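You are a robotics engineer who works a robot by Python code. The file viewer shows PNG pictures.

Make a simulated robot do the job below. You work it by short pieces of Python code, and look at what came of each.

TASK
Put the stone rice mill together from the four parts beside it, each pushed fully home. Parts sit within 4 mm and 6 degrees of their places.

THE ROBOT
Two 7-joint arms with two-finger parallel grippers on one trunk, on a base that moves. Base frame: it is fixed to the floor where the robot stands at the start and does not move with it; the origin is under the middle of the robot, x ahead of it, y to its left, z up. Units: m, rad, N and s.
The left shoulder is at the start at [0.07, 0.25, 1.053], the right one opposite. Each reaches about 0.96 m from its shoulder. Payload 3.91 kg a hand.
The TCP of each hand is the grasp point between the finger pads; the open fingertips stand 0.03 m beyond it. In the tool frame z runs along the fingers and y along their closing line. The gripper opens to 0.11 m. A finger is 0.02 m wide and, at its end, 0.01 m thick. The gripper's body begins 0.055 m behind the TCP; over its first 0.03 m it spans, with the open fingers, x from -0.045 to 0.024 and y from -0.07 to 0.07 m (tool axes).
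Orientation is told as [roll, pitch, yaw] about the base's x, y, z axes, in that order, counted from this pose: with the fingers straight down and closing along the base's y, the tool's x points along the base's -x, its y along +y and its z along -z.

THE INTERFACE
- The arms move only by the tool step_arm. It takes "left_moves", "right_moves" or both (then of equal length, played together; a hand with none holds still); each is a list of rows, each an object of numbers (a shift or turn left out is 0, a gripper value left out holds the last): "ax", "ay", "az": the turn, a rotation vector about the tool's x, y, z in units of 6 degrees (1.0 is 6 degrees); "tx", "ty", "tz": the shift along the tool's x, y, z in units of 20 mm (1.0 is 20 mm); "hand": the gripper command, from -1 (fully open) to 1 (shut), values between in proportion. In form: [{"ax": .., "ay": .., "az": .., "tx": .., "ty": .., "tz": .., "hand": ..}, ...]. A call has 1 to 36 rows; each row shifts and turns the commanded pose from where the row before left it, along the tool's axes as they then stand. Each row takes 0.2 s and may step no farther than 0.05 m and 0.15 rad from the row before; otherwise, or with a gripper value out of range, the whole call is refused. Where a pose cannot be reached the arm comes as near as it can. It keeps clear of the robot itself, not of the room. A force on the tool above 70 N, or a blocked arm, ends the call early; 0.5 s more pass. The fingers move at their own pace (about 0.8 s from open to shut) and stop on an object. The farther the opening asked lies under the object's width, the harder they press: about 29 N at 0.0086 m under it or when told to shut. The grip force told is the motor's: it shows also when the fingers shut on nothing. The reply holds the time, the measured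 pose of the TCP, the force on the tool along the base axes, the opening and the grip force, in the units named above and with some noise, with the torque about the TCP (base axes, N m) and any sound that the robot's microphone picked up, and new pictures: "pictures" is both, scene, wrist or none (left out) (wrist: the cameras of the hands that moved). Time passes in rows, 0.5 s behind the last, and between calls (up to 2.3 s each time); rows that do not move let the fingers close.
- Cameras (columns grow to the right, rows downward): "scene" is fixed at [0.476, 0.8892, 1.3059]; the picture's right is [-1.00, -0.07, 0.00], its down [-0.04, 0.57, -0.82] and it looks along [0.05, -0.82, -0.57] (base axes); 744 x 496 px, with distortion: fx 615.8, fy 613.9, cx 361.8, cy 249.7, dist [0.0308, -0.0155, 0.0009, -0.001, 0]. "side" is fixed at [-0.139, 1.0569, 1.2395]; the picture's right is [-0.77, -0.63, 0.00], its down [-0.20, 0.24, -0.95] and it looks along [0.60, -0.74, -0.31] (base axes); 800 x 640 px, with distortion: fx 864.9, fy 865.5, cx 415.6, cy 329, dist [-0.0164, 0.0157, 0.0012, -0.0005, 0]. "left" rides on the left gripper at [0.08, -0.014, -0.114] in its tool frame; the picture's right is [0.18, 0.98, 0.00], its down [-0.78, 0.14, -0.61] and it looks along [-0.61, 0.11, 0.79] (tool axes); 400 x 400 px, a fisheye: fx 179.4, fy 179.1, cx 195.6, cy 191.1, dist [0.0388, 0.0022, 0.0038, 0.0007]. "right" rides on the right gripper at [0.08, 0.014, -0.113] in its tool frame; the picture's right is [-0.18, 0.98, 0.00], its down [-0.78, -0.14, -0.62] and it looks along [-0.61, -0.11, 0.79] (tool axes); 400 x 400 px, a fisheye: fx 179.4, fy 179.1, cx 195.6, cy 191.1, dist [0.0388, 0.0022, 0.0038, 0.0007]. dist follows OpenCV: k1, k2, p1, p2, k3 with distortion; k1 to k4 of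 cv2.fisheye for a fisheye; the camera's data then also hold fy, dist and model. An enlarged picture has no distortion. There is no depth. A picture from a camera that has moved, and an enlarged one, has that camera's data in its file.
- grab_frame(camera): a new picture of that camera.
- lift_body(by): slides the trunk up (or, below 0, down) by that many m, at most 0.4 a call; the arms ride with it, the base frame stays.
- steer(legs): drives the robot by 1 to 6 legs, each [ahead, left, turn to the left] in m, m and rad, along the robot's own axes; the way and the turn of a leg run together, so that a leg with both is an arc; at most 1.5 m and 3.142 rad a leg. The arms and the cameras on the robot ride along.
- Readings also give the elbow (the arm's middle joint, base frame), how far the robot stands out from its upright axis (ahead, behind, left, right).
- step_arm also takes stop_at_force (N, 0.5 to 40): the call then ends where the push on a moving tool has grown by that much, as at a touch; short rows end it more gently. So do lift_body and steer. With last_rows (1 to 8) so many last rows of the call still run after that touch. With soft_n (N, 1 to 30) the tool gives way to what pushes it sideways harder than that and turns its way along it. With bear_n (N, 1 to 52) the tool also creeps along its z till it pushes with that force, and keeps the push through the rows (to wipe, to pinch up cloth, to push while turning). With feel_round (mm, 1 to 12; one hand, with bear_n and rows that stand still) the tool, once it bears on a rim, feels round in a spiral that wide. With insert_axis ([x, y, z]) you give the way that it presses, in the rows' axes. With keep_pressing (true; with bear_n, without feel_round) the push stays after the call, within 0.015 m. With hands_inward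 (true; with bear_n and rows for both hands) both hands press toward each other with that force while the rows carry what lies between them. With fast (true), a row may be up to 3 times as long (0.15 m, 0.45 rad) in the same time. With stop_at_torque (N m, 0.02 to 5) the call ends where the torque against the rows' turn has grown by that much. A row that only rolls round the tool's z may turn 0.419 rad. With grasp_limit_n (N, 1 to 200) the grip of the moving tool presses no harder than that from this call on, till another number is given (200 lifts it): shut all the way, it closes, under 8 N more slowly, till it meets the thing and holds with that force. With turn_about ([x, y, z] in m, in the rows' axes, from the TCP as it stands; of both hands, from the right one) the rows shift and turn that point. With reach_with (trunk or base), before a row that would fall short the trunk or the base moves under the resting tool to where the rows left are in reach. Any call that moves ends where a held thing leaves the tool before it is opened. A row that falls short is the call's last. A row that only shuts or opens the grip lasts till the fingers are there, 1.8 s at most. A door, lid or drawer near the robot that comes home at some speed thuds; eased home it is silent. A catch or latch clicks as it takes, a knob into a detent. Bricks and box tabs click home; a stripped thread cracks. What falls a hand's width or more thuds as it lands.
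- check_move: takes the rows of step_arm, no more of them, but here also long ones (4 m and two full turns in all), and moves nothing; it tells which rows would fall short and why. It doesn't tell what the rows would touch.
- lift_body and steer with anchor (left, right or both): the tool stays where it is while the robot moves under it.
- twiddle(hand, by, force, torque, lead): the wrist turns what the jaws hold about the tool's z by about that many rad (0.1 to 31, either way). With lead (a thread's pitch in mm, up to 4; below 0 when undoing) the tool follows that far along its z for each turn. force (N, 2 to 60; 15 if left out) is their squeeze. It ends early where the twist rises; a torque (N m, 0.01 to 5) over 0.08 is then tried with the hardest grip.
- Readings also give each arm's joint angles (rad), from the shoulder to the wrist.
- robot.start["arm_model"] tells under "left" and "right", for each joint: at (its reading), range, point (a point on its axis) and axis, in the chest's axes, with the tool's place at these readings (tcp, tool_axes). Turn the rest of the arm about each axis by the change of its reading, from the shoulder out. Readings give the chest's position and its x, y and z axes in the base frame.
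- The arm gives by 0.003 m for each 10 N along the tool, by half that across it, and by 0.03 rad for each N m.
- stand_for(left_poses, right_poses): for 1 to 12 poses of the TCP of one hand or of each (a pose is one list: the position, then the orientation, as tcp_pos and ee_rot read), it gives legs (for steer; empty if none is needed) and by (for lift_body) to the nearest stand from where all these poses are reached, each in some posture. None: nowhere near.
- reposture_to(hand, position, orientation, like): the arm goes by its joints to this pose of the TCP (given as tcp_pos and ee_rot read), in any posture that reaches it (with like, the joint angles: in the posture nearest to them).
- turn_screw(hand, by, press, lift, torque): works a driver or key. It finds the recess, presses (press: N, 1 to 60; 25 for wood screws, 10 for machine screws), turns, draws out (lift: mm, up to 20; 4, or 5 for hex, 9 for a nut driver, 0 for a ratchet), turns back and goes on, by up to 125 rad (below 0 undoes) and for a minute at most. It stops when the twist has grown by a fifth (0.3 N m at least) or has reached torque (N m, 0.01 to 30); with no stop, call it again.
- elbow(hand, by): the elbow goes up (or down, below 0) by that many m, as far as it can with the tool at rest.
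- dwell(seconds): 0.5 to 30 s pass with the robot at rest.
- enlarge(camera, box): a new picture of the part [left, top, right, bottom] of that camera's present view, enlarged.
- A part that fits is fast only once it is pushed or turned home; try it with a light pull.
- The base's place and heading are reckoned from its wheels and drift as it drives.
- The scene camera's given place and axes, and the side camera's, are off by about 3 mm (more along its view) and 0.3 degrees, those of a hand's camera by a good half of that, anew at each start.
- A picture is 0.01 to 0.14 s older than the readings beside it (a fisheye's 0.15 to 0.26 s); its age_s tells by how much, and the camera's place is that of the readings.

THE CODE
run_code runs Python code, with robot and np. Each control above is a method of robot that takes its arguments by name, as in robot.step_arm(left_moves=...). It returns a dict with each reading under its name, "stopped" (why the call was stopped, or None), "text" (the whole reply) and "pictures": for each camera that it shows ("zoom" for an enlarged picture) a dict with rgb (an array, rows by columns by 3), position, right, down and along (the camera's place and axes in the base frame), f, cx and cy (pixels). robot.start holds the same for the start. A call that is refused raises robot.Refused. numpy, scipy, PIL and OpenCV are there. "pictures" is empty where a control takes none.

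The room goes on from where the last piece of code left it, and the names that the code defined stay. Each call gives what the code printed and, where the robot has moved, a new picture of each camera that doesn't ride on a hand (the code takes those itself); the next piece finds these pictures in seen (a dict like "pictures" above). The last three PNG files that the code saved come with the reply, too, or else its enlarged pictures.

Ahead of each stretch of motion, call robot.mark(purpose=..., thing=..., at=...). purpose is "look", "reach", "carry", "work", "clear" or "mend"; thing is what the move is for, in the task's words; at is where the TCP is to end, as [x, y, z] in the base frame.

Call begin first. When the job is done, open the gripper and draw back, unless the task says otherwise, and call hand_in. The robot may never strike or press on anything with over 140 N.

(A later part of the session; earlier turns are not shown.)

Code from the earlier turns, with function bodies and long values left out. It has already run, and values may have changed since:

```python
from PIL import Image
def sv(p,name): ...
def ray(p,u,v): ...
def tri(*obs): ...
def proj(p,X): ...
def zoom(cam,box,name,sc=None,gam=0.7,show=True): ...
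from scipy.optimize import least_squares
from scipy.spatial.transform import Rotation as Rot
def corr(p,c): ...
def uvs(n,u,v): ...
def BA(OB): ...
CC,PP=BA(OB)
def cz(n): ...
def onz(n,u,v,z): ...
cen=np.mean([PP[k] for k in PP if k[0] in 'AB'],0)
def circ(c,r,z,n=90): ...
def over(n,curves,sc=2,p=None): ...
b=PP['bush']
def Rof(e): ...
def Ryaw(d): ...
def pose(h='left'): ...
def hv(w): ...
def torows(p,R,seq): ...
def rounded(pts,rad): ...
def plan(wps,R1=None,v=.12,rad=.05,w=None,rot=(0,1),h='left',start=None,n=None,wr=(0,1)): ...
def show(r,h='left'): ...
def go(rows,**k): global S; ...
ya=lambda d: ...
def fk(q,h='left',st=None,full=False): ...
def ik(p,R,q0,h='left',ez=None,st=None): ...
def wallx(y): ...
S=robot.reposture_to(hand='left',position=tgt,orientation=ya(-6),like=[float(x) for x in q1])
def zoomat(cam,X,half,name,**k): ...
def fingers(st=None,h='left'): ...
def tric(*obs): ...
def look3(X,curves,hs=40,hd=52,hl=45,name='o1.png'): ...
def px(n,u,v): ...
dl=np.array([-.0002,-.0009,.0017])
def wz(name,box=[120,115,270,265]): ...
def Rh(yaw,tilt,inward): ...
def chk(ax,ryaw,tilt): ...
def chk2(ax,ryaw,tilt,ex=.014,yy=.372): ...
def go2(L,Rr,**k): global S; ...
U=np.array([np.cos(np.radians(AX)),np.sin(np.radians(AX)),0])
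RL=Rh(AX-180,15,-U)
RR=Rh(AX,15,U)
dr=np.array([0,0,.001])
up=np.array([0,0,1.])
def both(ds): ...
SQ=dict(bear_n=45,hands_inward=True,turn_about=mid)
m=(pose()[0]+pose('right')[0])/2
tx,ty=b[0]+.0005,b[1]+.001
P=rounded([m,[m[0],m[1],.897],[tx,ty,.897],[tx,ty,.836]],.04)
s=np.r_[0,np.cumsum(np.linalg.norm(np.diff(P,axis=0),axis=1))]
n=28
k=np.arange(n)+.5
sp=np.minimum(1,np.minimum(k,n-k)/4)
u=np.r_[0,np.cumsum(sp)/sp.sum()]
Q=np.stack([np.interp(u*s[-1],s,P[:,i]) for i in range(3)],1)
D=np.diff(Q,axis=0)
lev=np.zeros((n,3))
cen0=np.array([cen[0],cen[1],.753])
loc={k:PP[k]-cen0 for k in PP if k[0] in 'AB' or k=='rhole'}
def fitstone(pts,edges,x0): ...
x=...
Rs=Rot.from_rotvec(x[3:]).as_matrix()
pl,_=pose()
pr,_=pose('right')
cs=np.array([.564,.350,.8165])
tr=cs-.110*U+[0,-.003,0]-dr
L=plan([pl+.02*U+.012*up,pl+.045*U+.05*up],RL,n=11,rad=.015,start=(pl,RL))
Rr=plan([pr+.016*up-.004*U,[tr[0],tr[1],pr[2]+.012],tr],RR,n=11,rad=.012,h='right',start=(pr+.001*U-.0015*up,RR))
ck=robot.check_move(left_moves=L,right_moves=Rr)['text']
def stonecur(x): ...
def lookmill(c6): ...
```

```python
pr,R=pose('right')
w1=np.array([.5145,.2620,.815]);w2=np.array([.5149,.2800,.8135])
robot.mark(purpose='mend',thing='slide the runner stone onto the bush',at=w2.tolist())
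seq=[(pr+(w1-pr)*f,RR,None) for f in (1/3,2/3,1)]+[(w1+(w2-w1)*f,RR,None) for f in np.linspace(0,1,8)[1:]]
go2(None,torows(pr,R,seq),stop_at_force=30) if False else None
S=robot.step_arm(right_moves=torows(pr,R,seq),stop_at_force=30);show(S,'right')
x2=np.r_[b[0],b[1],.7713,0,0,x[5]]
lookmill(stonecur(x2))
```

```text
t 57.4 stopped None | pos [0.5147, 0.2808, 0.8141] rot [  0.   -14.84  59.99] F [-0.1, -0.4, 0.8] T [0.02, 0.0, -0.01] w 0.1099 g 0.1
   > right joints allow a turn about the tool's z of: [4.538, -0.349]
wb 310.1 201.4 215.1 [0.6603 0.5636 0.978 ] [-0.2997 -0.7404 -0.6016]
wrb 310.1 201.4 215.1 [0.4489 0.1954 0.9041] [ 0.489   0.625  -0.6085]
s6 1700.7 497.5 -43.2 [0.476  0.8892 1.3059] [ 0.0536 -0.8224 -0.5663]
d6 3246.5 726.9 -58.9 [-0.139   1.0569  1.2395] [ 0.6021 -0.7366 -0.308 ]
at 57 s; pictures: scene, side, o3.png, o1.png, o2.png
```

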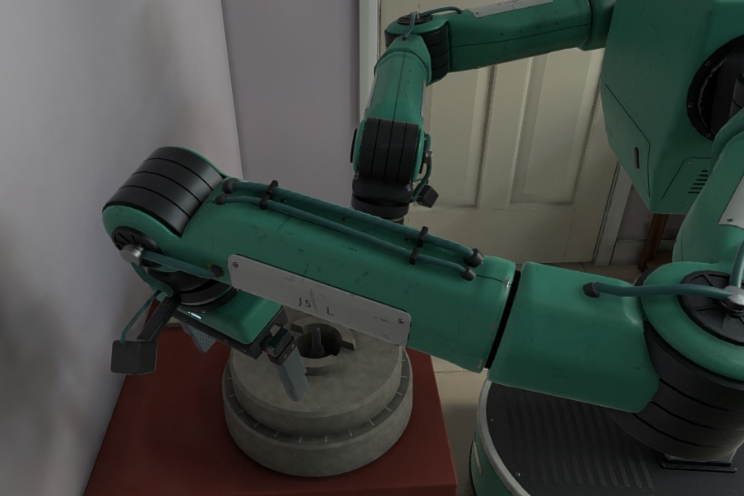

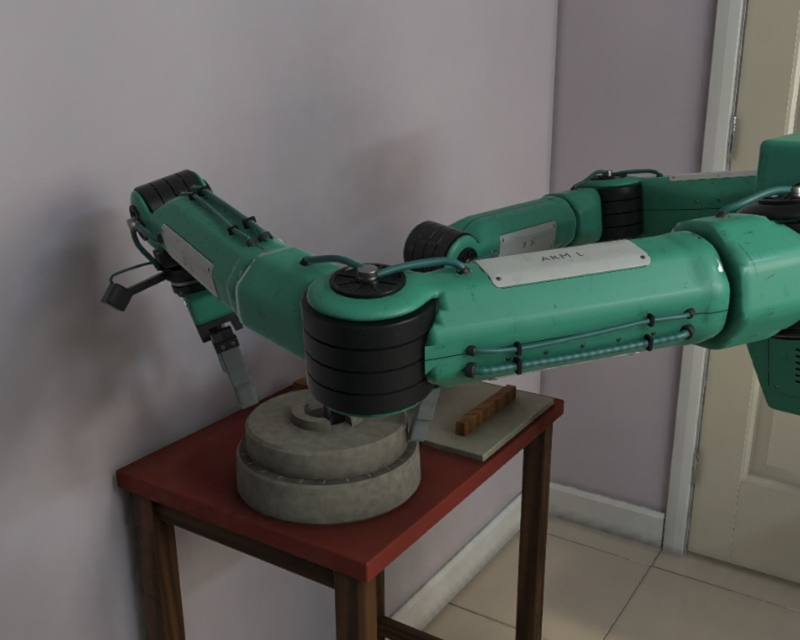

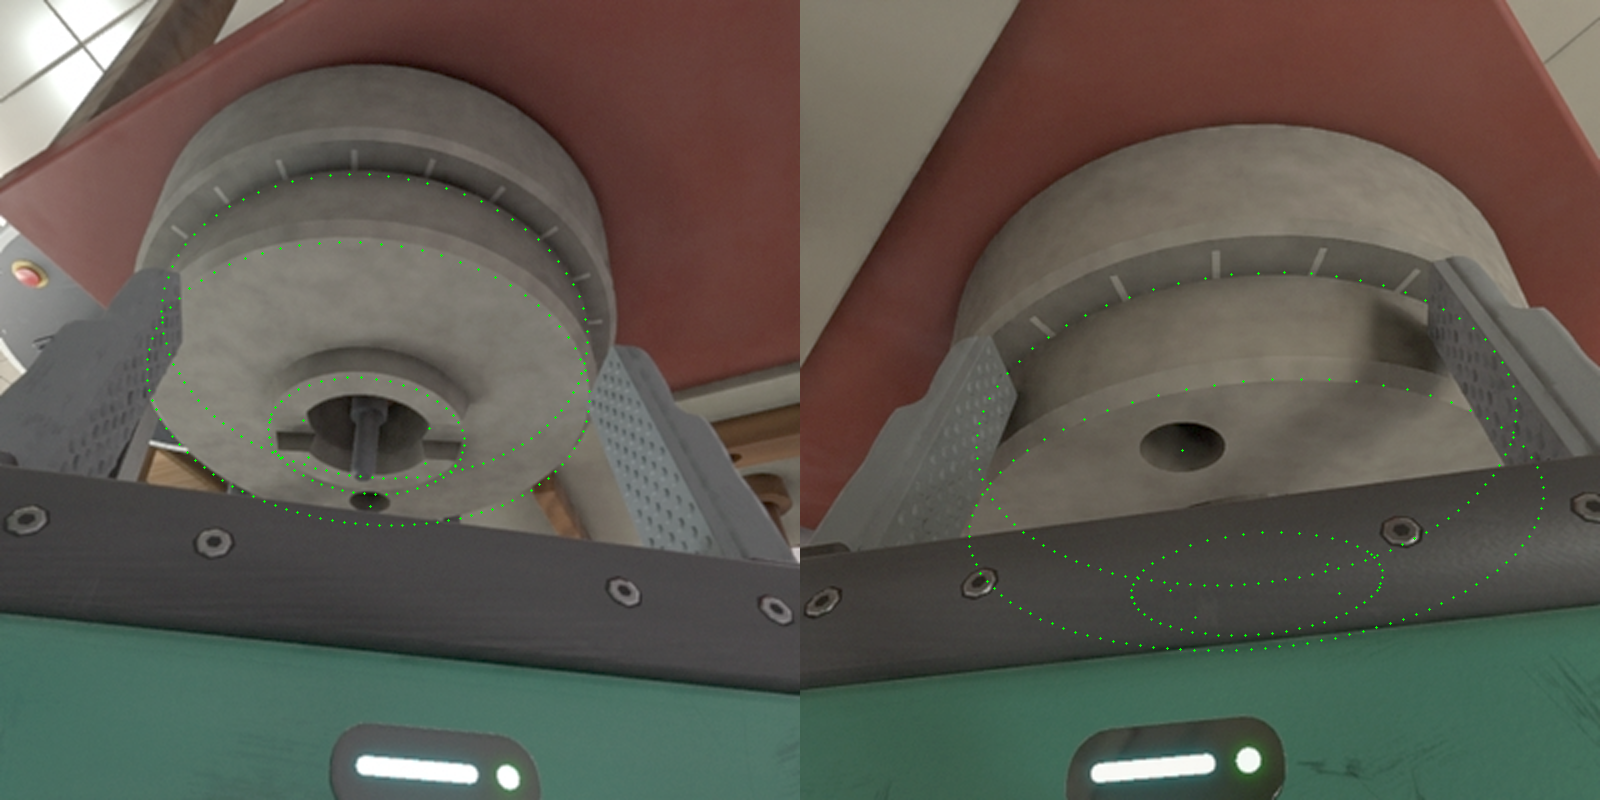

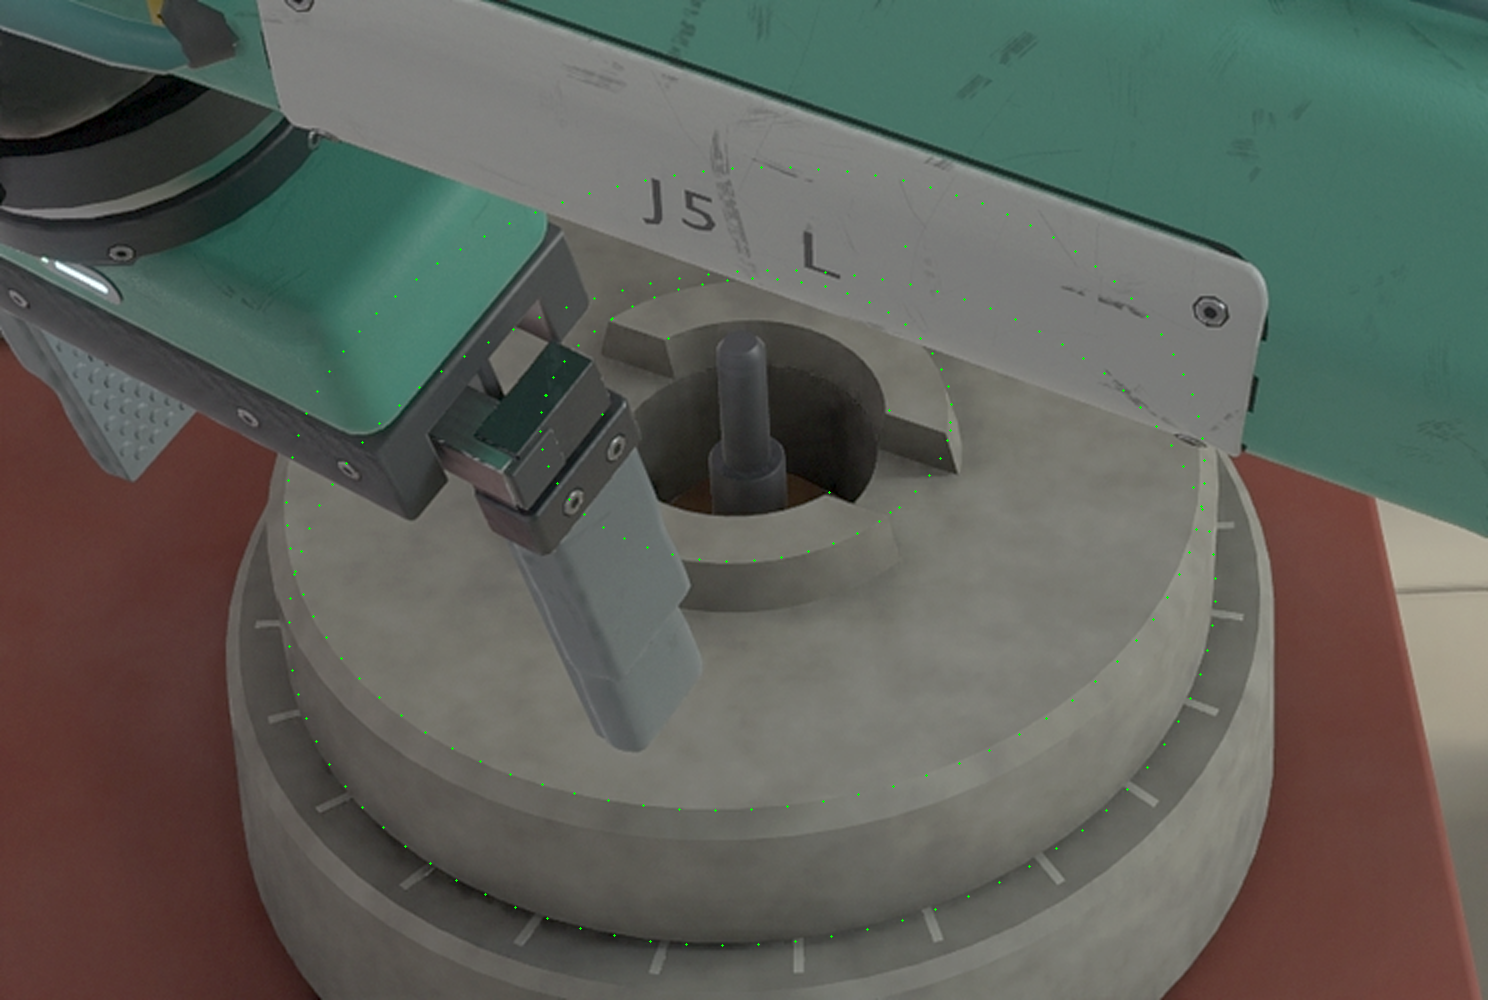

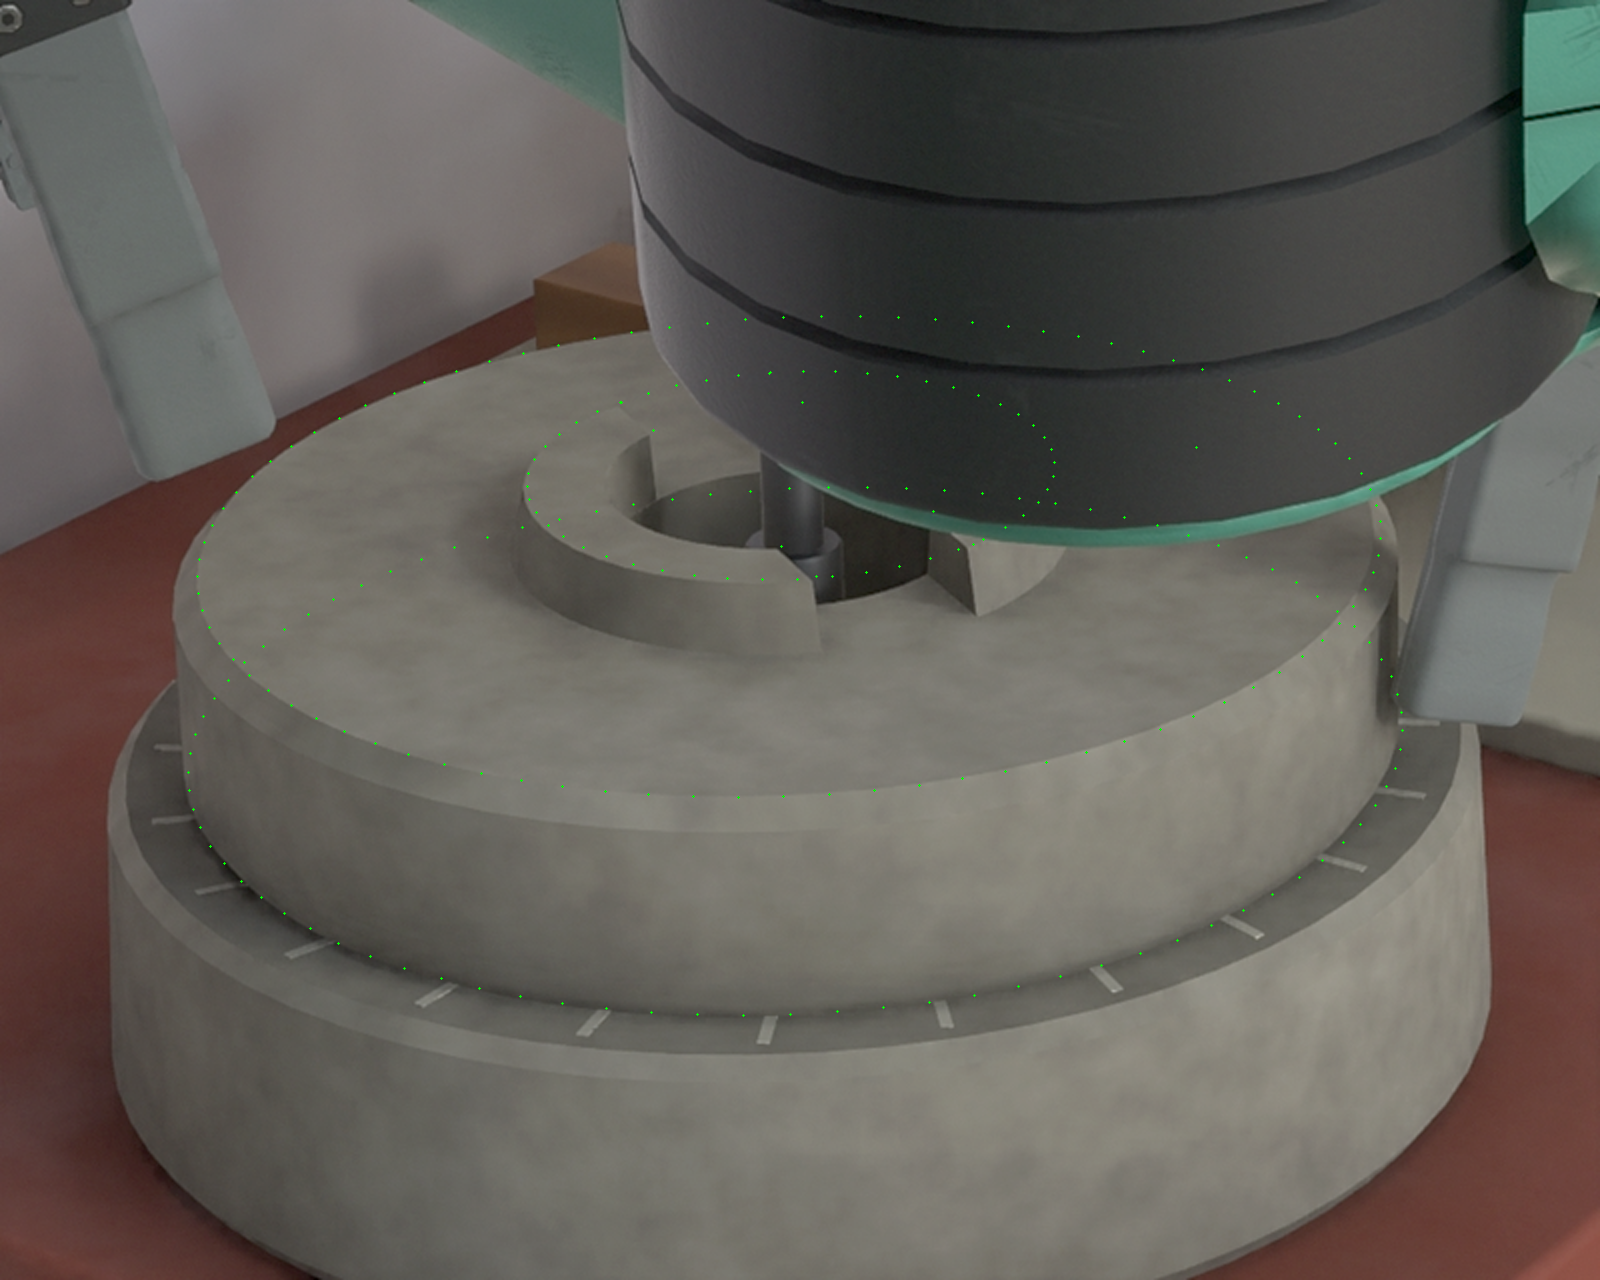

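```python
x2=fitstone([('A2o','s6',611,319),('A2i','s6',667,339),('A1o','s6',947,436),('A1i','s6',886,413),('B1i','s6',829,496),('B1o','s6',888,521),('B1o','d6',812,581),('B1i','d6',776,549),('B2i','d6',650,433),('A1o','d6',968,545),('B2o','d6',620,406)],
 [((.096,.036),'d6',[(198,575),(300,712),(480,773),(740,797),(1000,773),(1200,713),(1340,610)]),((.096,.036),'s6',[(285,510),(400,716),(715,809),(1000,743),(1190,540)])],x2)
p,R=pose()
def ontool(n,u,v,ax,val):
    o,d=ray(cz(n),u,v);o=R.T@(o-p-dl);d=R.T@d;return (o+d*(val-o[ax])/d[ax]).round(4)
print(ontool('s6',412/2,520/2,2,-.055),ontool('s6',590/2,302/2,2,-.055))
def boxpts(xr,yr,zr):
    o=[]
    for a in np.linspace(0,1,15):
        for i in(0,1):
            for j in(0,1):
                o+=[[xr[0]+a*(xr[1]-xr[0]),yr[i],zr[j]],[xr[i],yr[0]+a*(yr[1]-yr[0]),zr[j]],[xr[i],yr[j],zr[0]+a*(zr[1]-zr[0])]]
    return p+dl+np.array(o)@R.T
bx=[boxpts((-.024,.024),(-.064,.064),(-.055,-.075)),boxpts((-.024,.024),(-.064,.064),(-.075,-.11))]
X=p+R@[0,0,-.08]
zoomat('scene',X,60,'s7',show=False);zoomat('side',X,55,'d7',show=False)
Image.fromarray(np.hstack([over('s7',bx)[:,200:1300],over('d7',bx)[140:1140,400:1200]])).save('o1.png')
```

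```text
fit [0.5642 0.3666 0.7707] [ 0.08  0.28 -4.3 ] rms 1.08 off [0.  0.3]
[ 0.0216 -0.0549 -0.055 ] [-0.0237 -0.055  -0.055 ]
s7 2561.2 987.8 40.7 [0.476  0.8892 1.3059] [ 0.0536 -0.8224 -0.5663]
d7 5025.5 1610.1 465.7 [-0.139   1.0569  1.2395] [ 0.6021 -0.7366 -0.308 ]
at 57 s; pictures: o1.png
```

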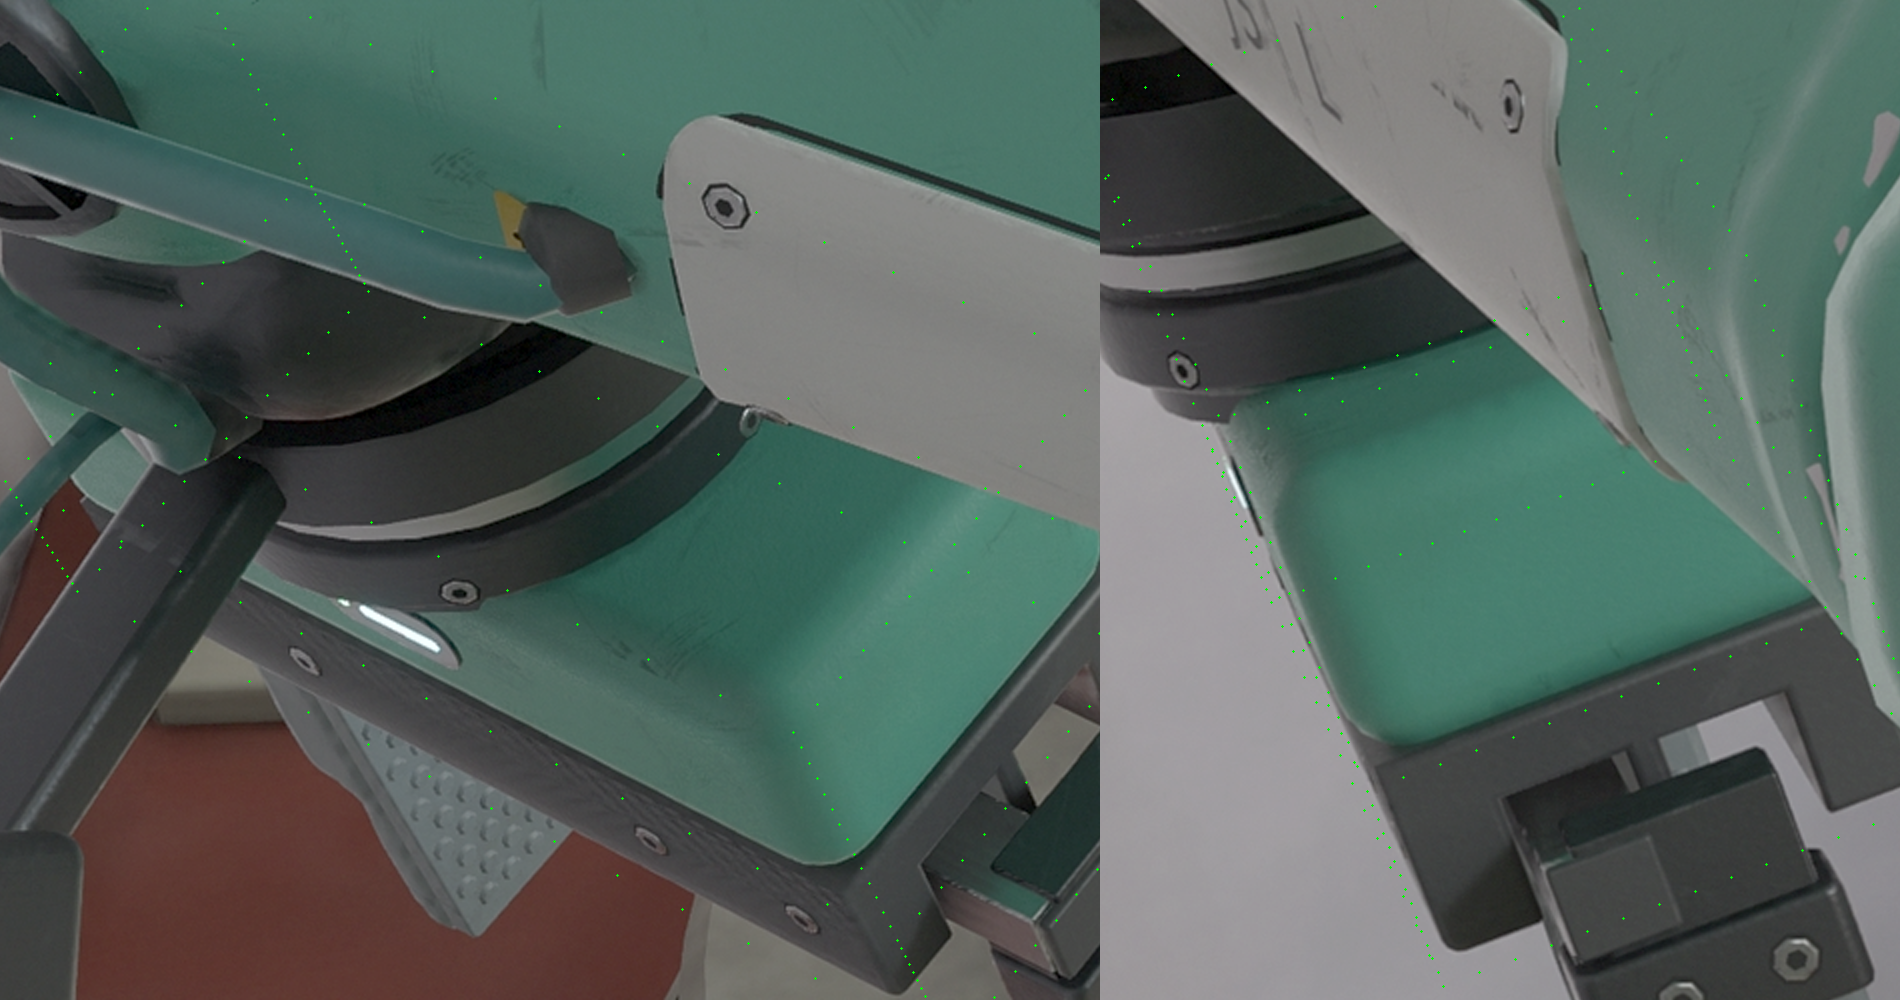

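```python
pl,_=pose();pr,_=pose('right')
bar=np.array([.7341,.2032,.753]);dlb=np.array([-.0008,-.0009,.0017])
t=np.array([bar[0],bar[1],.822])-dlb
robot.mark(purpose='reach',thing='wooden cross bar of the rice mill',at=[float(t[0]),float(t[1]),.771])
n=23
L=plan([[.70,.30,.905],[t[0],t[1]+.004,.885],t],Ryaw(7.2),n=n,rad=.04,rot=(0,.86),w=.045,wr=(0,.6))
Rr=plan([pr-.035*U+.02*up,[.46,-.03,.93]],RR,n=n-6,rad=.03,h='right')+[{'tz':0.}]*6
print(max(np.linalg.norm([r['ax'],r['ay'],r['az']]) for r in L)*np.radians(6))
ck=robot.check_move(left_moves=L,right_moves=Rr)['text'];print(ck)
if ck.startswith('every'): go2(L,Rr)
def barcur(c,yaw,ztop):
    a=np.radians(yaw);e=np.array([np.cos(a),np.sin(a),0]);f=np.array([-np.sin(a),np.cos(a),0]);o=[]
    for z in(ztop,ztop-.022):
        c_=np.array([c[0],c[1],z])
        o+=[c_+e*s+f*t_ for s in np.linspace(-.052,.052,21) for t_ in(-.0125,.0125)]+[c_+e*s+f*t_ for s in(-.052,.052) for t_ in np.linspace(-.0125,.0125,6)]
    return [np.array(o),circ(c,.0055,ztop,16)]
c7=barcur(bar,7.2,.753)+[fingers()+dlb,circ(h:=PP['htop'],.011,.863,24)]
zoomat('scene',[bar[0],bar[1],.80],62,'s7',show=False);zoomat('side',[bar[0],bar[1],.80],70,'d7',show=False);zoomat('left',bar,70,'l7',show=False)
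Image.fromarray(np.hstack([over('s7',c7)[:,350:1150],over('d7',c7)[140:1140,400:1200]])).save('o1.png');Image.fromarray(over('l7',c7)).save('o2.png')
zoomat('scene',[b[0]-.01,b[1]-.02,.81],50,'s8',show=False);zoomat('side',[b[0]-.01,b[1]-.02,.81],54,'d8',show=False)
c8=stonecur(x2)+[circ(b,.008,.8065,24),circ(b,.005,.8372,16)]
Image.fromarray(np.hstack([over('s8',c8)[:,300:1200],over('d8',c8)[140:1140,150:1450]])).save('o3.png')
```

```text
0.12569322279419476
every row is in reach
t 62.3 stopped None | pos [0.7341, 0.2037, 0.8204] rot [ 0.06 -0.06  7.28] F [0.3, -0.5, 0.0] T [0.01, 0.01, 0.0] w 0.0446 g 0.1
   > left joints allow a turn about the tool's z of: [3.665, -2.269]
   > right joints allow a turn about the tool's z of: [5.585, -0.349]
   R pos [0.4593, -0.032, 0.9308] rot [  0.06 -14.95  59.87] F [0.2, -0.8, -0.3] T [-0.01, -0.04, -0.02] w 0.1099 mean None None
s7 2479.4 980.2 196.5 [0.476  0.8892 1.3059] [ 0.0536 -0.8224 -0.5663]
d7 3952.2 816.5 187.5 [-0.139   1.0569  1.2395] [ 0.6021 -0.7366 -0.308 ]
l7 427.2 201.7 330.7 [0.6574 0.1793 0.9329] [ 0.5877  0.1866 -0.7872]
s8 3058.3 554.4 -164.1 [0.476  0.8892 1.3059] [ 0.0536 -0.8224 -0.5663]
d8 5125.8 815.3 -171.7 [-0.139   1.0569  1.2395] [ 0.6021 -0.7366 -0.308 ]
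at 62 s; pictures: scene, side, o1.png, o2.png
```

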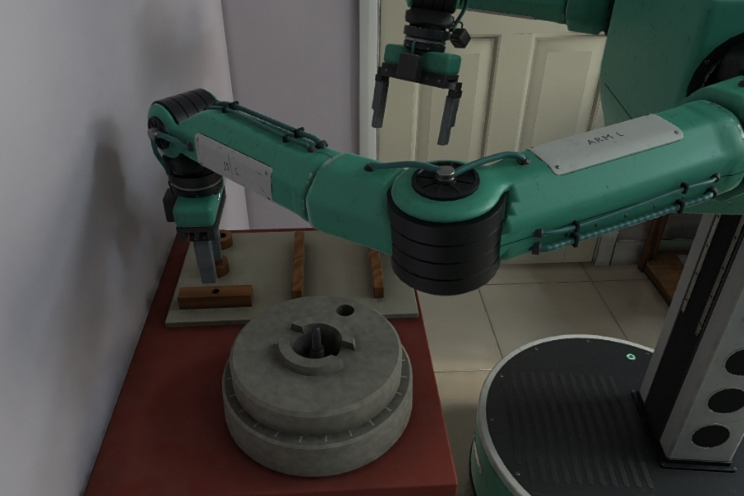

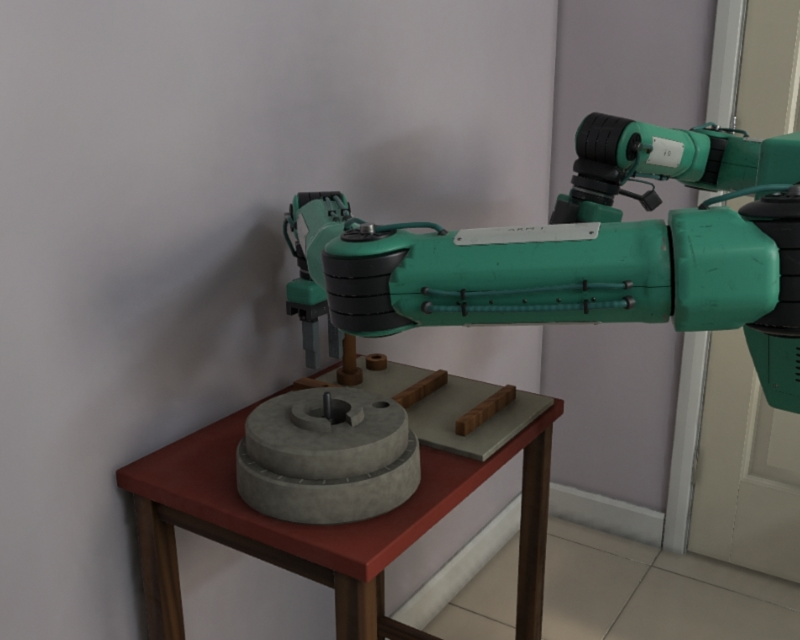

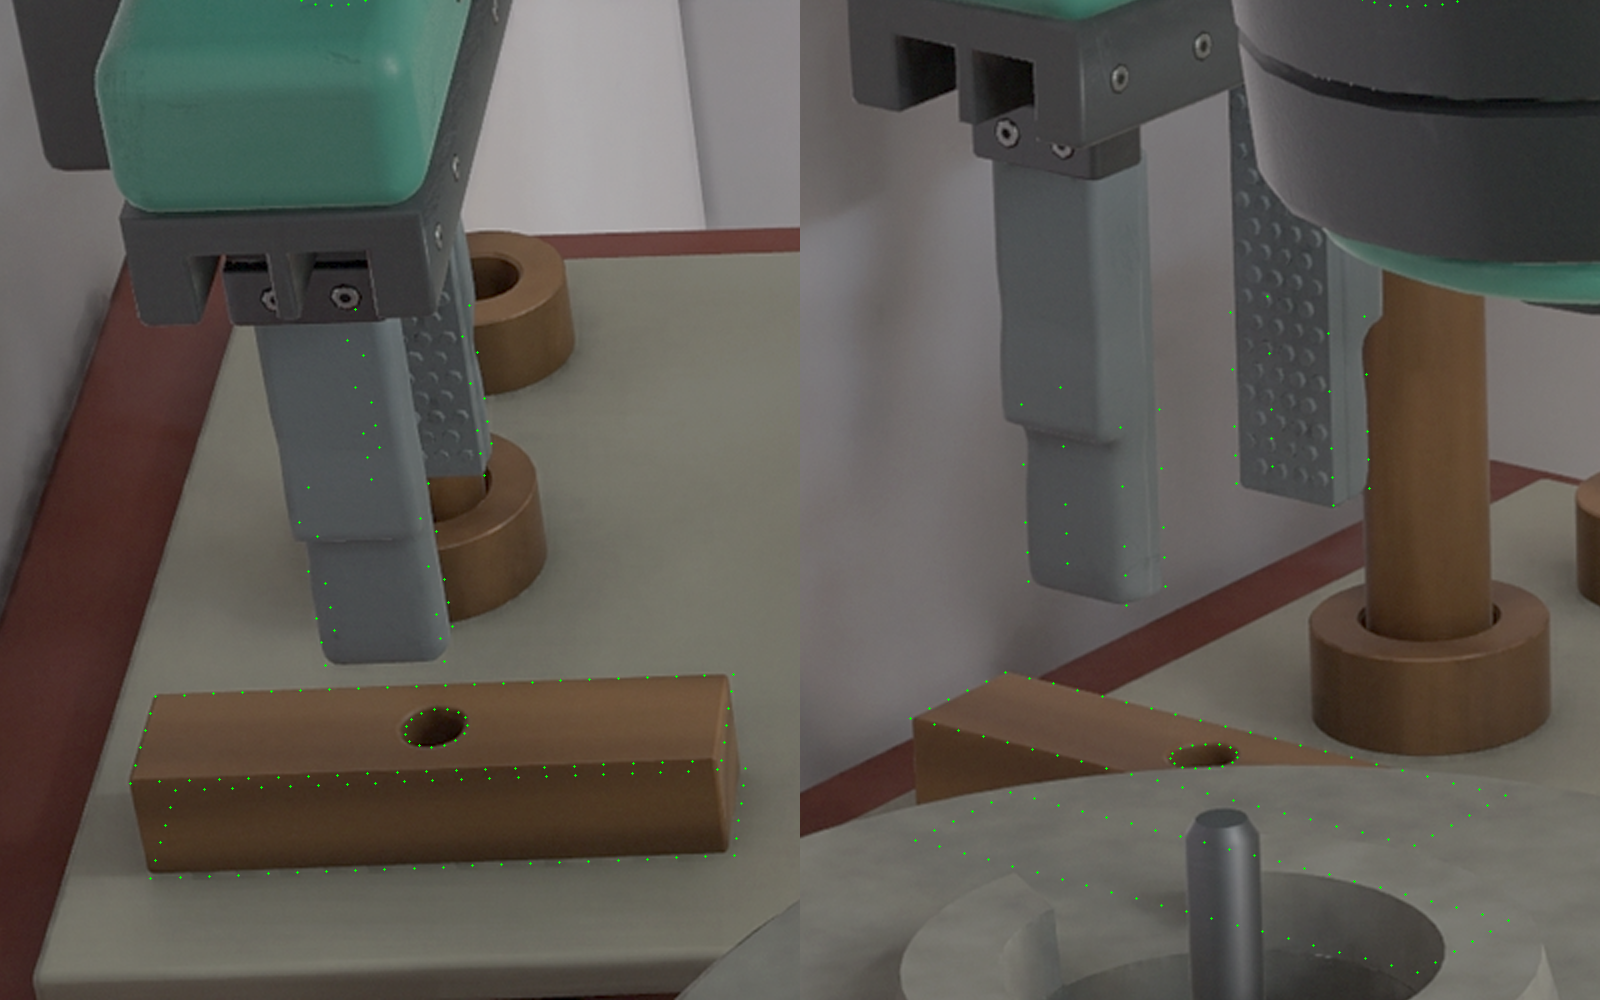

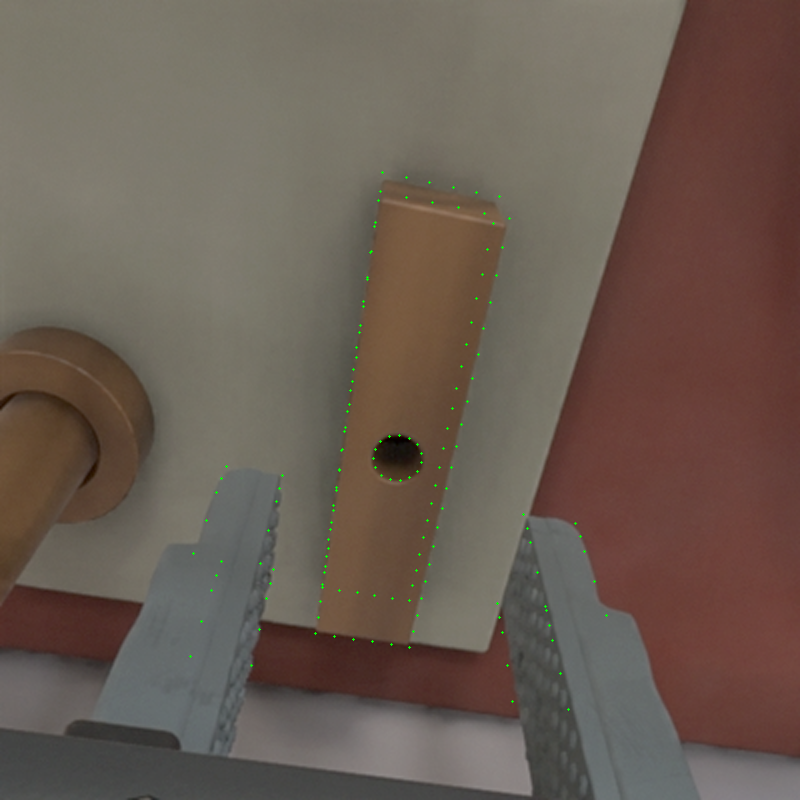

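View /workdir/runs/start0/o3.png

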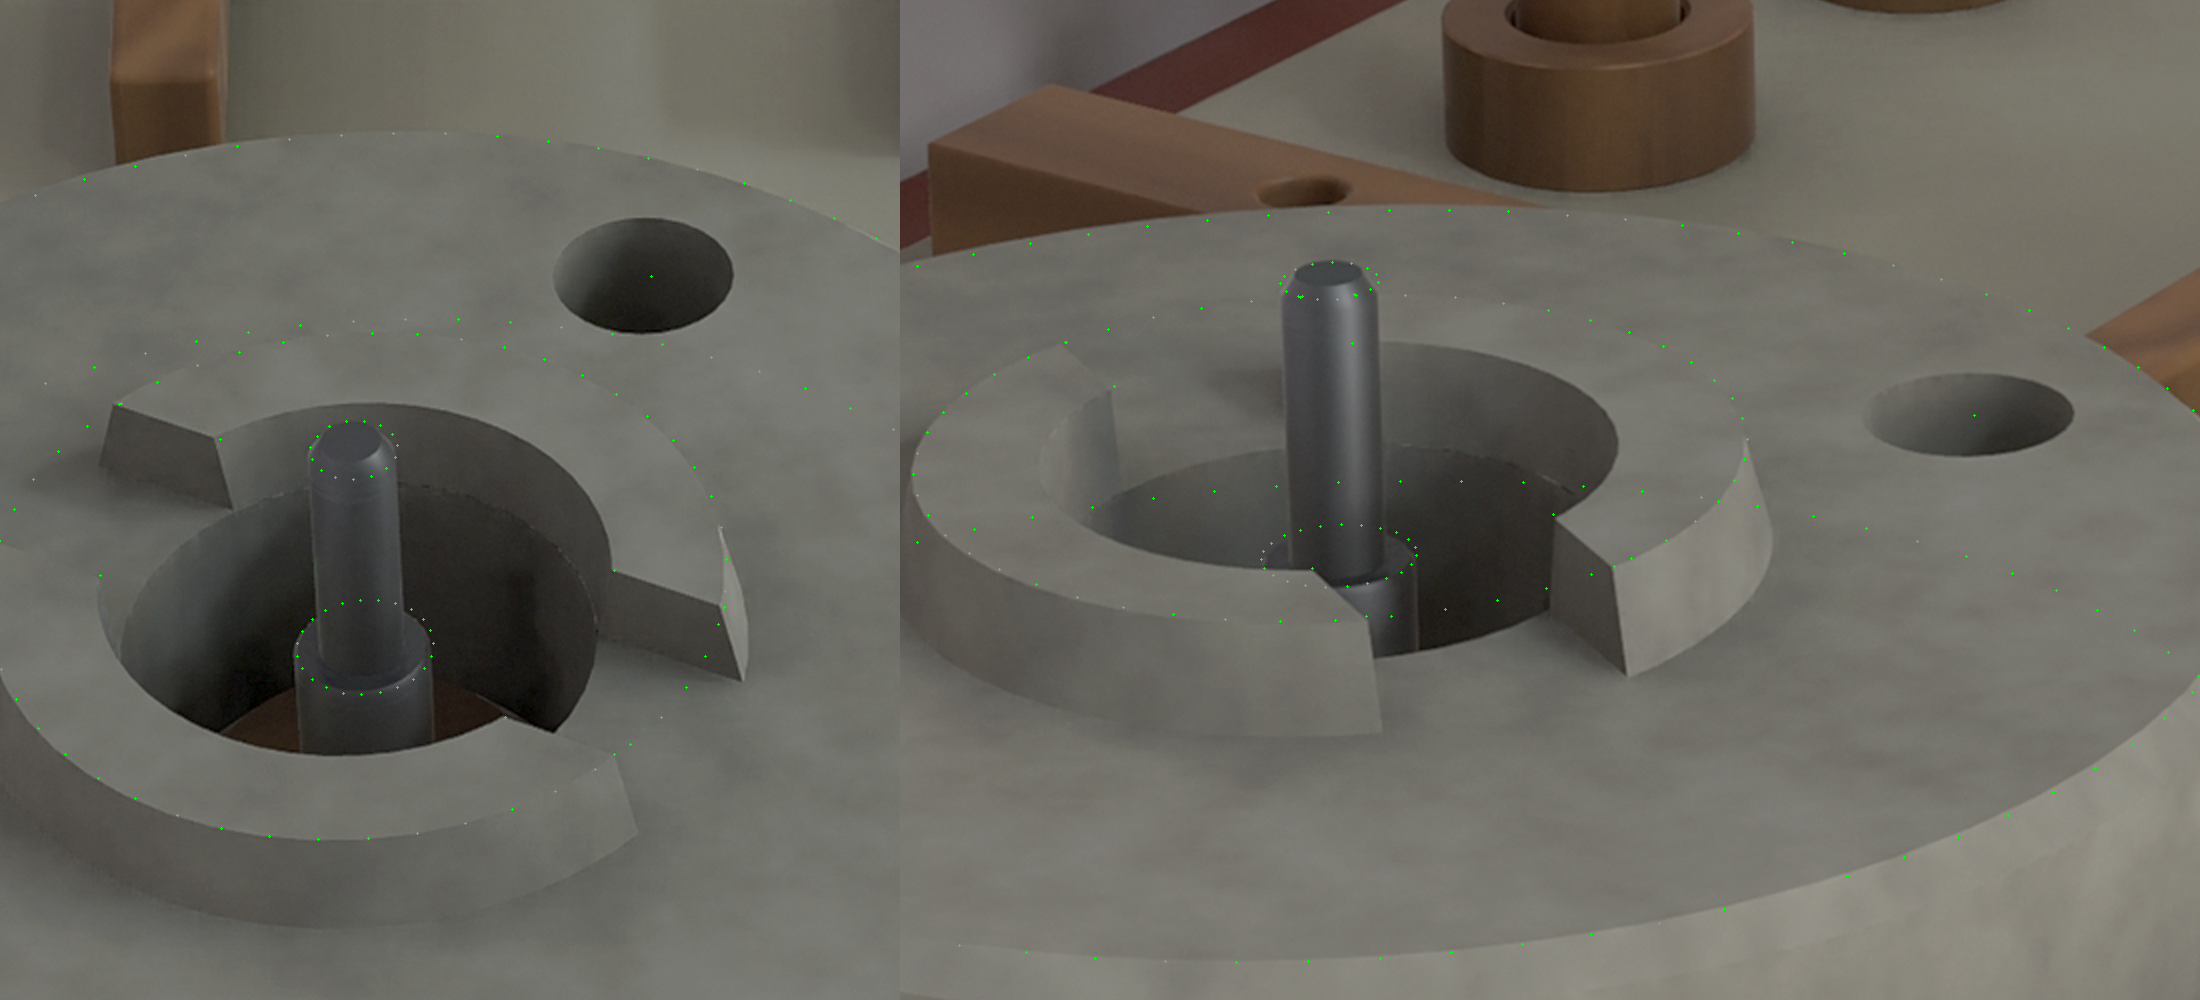

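```python
t=np.array([bar[0]+.0002,bar[1]-.0002,.7722])-dlb
robot.mark(purpose='reach',thing='wooden cross bar of the rice mill',at=t.tolist())
go(plan([t],Ryaw(7.2),v=.05,w=.038),stop_at_force=4)
if not S['stopped']:
    go([{'hand':1.}])
Sg=S
zoom('left',[110,90,290,270],'wa',show=False);Image.fromarray(over('wa',barcur(bar,7.2,.753))).save('o2.png')
```

```text
t 65.2 stopped None | pos [0.7359, 0.2021, 0.7697] rot [0.06 0.06 7.28] F [0.6, 0.5, -0.3] T [-0.01, 0.0, 0.01] w 0.0388 g 0.1
   > left joints allow a turn about the tool's z of: [3.665, -2.269]
t 65.7 stopped None | pos [0.736, 0.2023, 0.7696] rot [0.06 0.   7.16] F [0.2, 0.3, 1.0] T [0.0, -0.03, -0.01] w 0.0244 g 29.0
   > left joints allow a turn about the tool's z of: [3.665, -2.269]
wa 330.5 188.3 228.6 [0.6588 0.1798 0.8829] [ 0.5856  0.1863 -0.7889]
at 66 s; pictures: scene, side, o2.png
```

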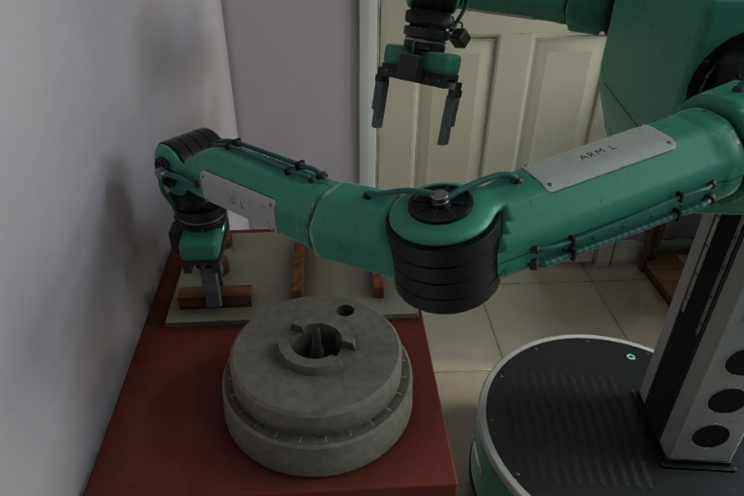

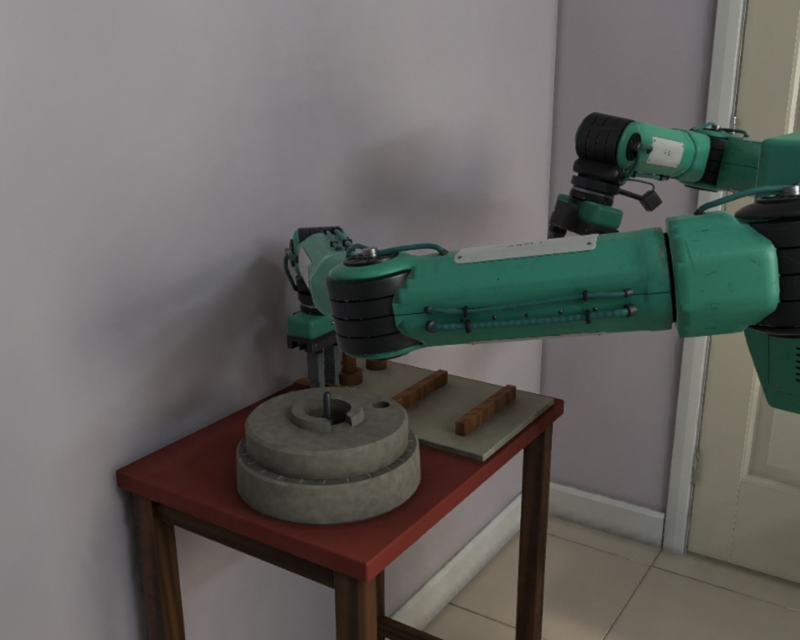

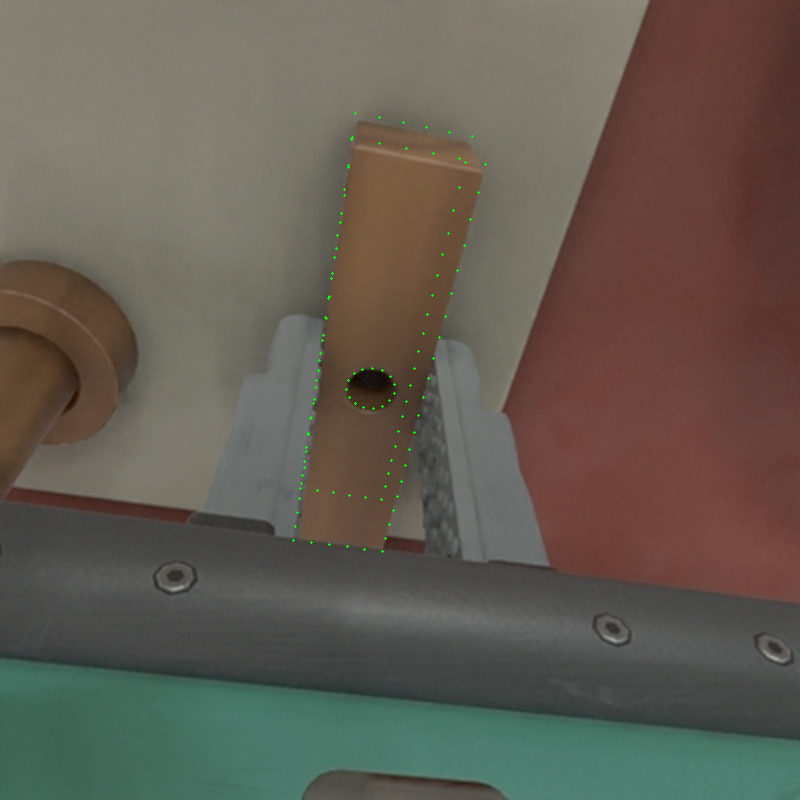

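```python
p,R=pose()
t=np.array([.5650,.3668,.8835]);YB=-22.6
robot.mark(purpose='carry',thing='wooden cross bar over the pin into the runner slot',at=[.565,.3668,.8455])
rows=plan([[p[0]-.002,p[1]+.012,.905],[t[0],t[1],.91],t],Ryaw(YB),v=.12,rad=.05,rot=(.25,.85))
ck=robot.check_move(left_moves=rows)['text'];print(ck)
if ck.startswith('every'): go(rows+[{'tz':0.}])
p,R=pose();zt=p[2]-.7696+.753
c7=barcur(b,YB,zt)+[circ(b,.005,.8372,16)]+stonecur(x2)[2:]
def lookbar(c7,z=.84):
    zoomat('scene',[b[0],b[1],z],42,'s7',show=False);zoomat('side',[b[0],b[1],z],52,'d7',show=False);zoom('left',[135,110,260,235],'l7',show=False)
    Image.fromarray(over('s7',c7)).save('o1.png');Image.fromarray(np.hstack([over('d7',c7)[240:1040,300:1300],over('l7',c7)])).save('o2.png')
lookbar(c7)
```

```text
every row is in reach
t 69.8 stopped None | pos [0.5642, 0.3682, 0.884] rot [  0.     0.23 -22.86] F [1.0, -0.3, -0.8] T [-0.04, -0.01, 0.0] w 0.0244 g 29.5
   > left joints allow a turn about the tool's z of: [3.316, -2.618]
s7 3641.7 653.8 -190.0 [0.476  0.8892 1.3059] [ 0.0536 -0.8224 -0.5663]
d7 5321.8 944.9 -73.4 [-0.139   1.0569  1.2395] [ 0.6021 -0.7366 -0.308 ]
l7 518.1 193.2 262.8 [0.4851 0.386  0.9977] [ 0.5979 -0.1339 -0.7903]
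at 70 s; pictures: scene, side, o1.png, o2.png
```

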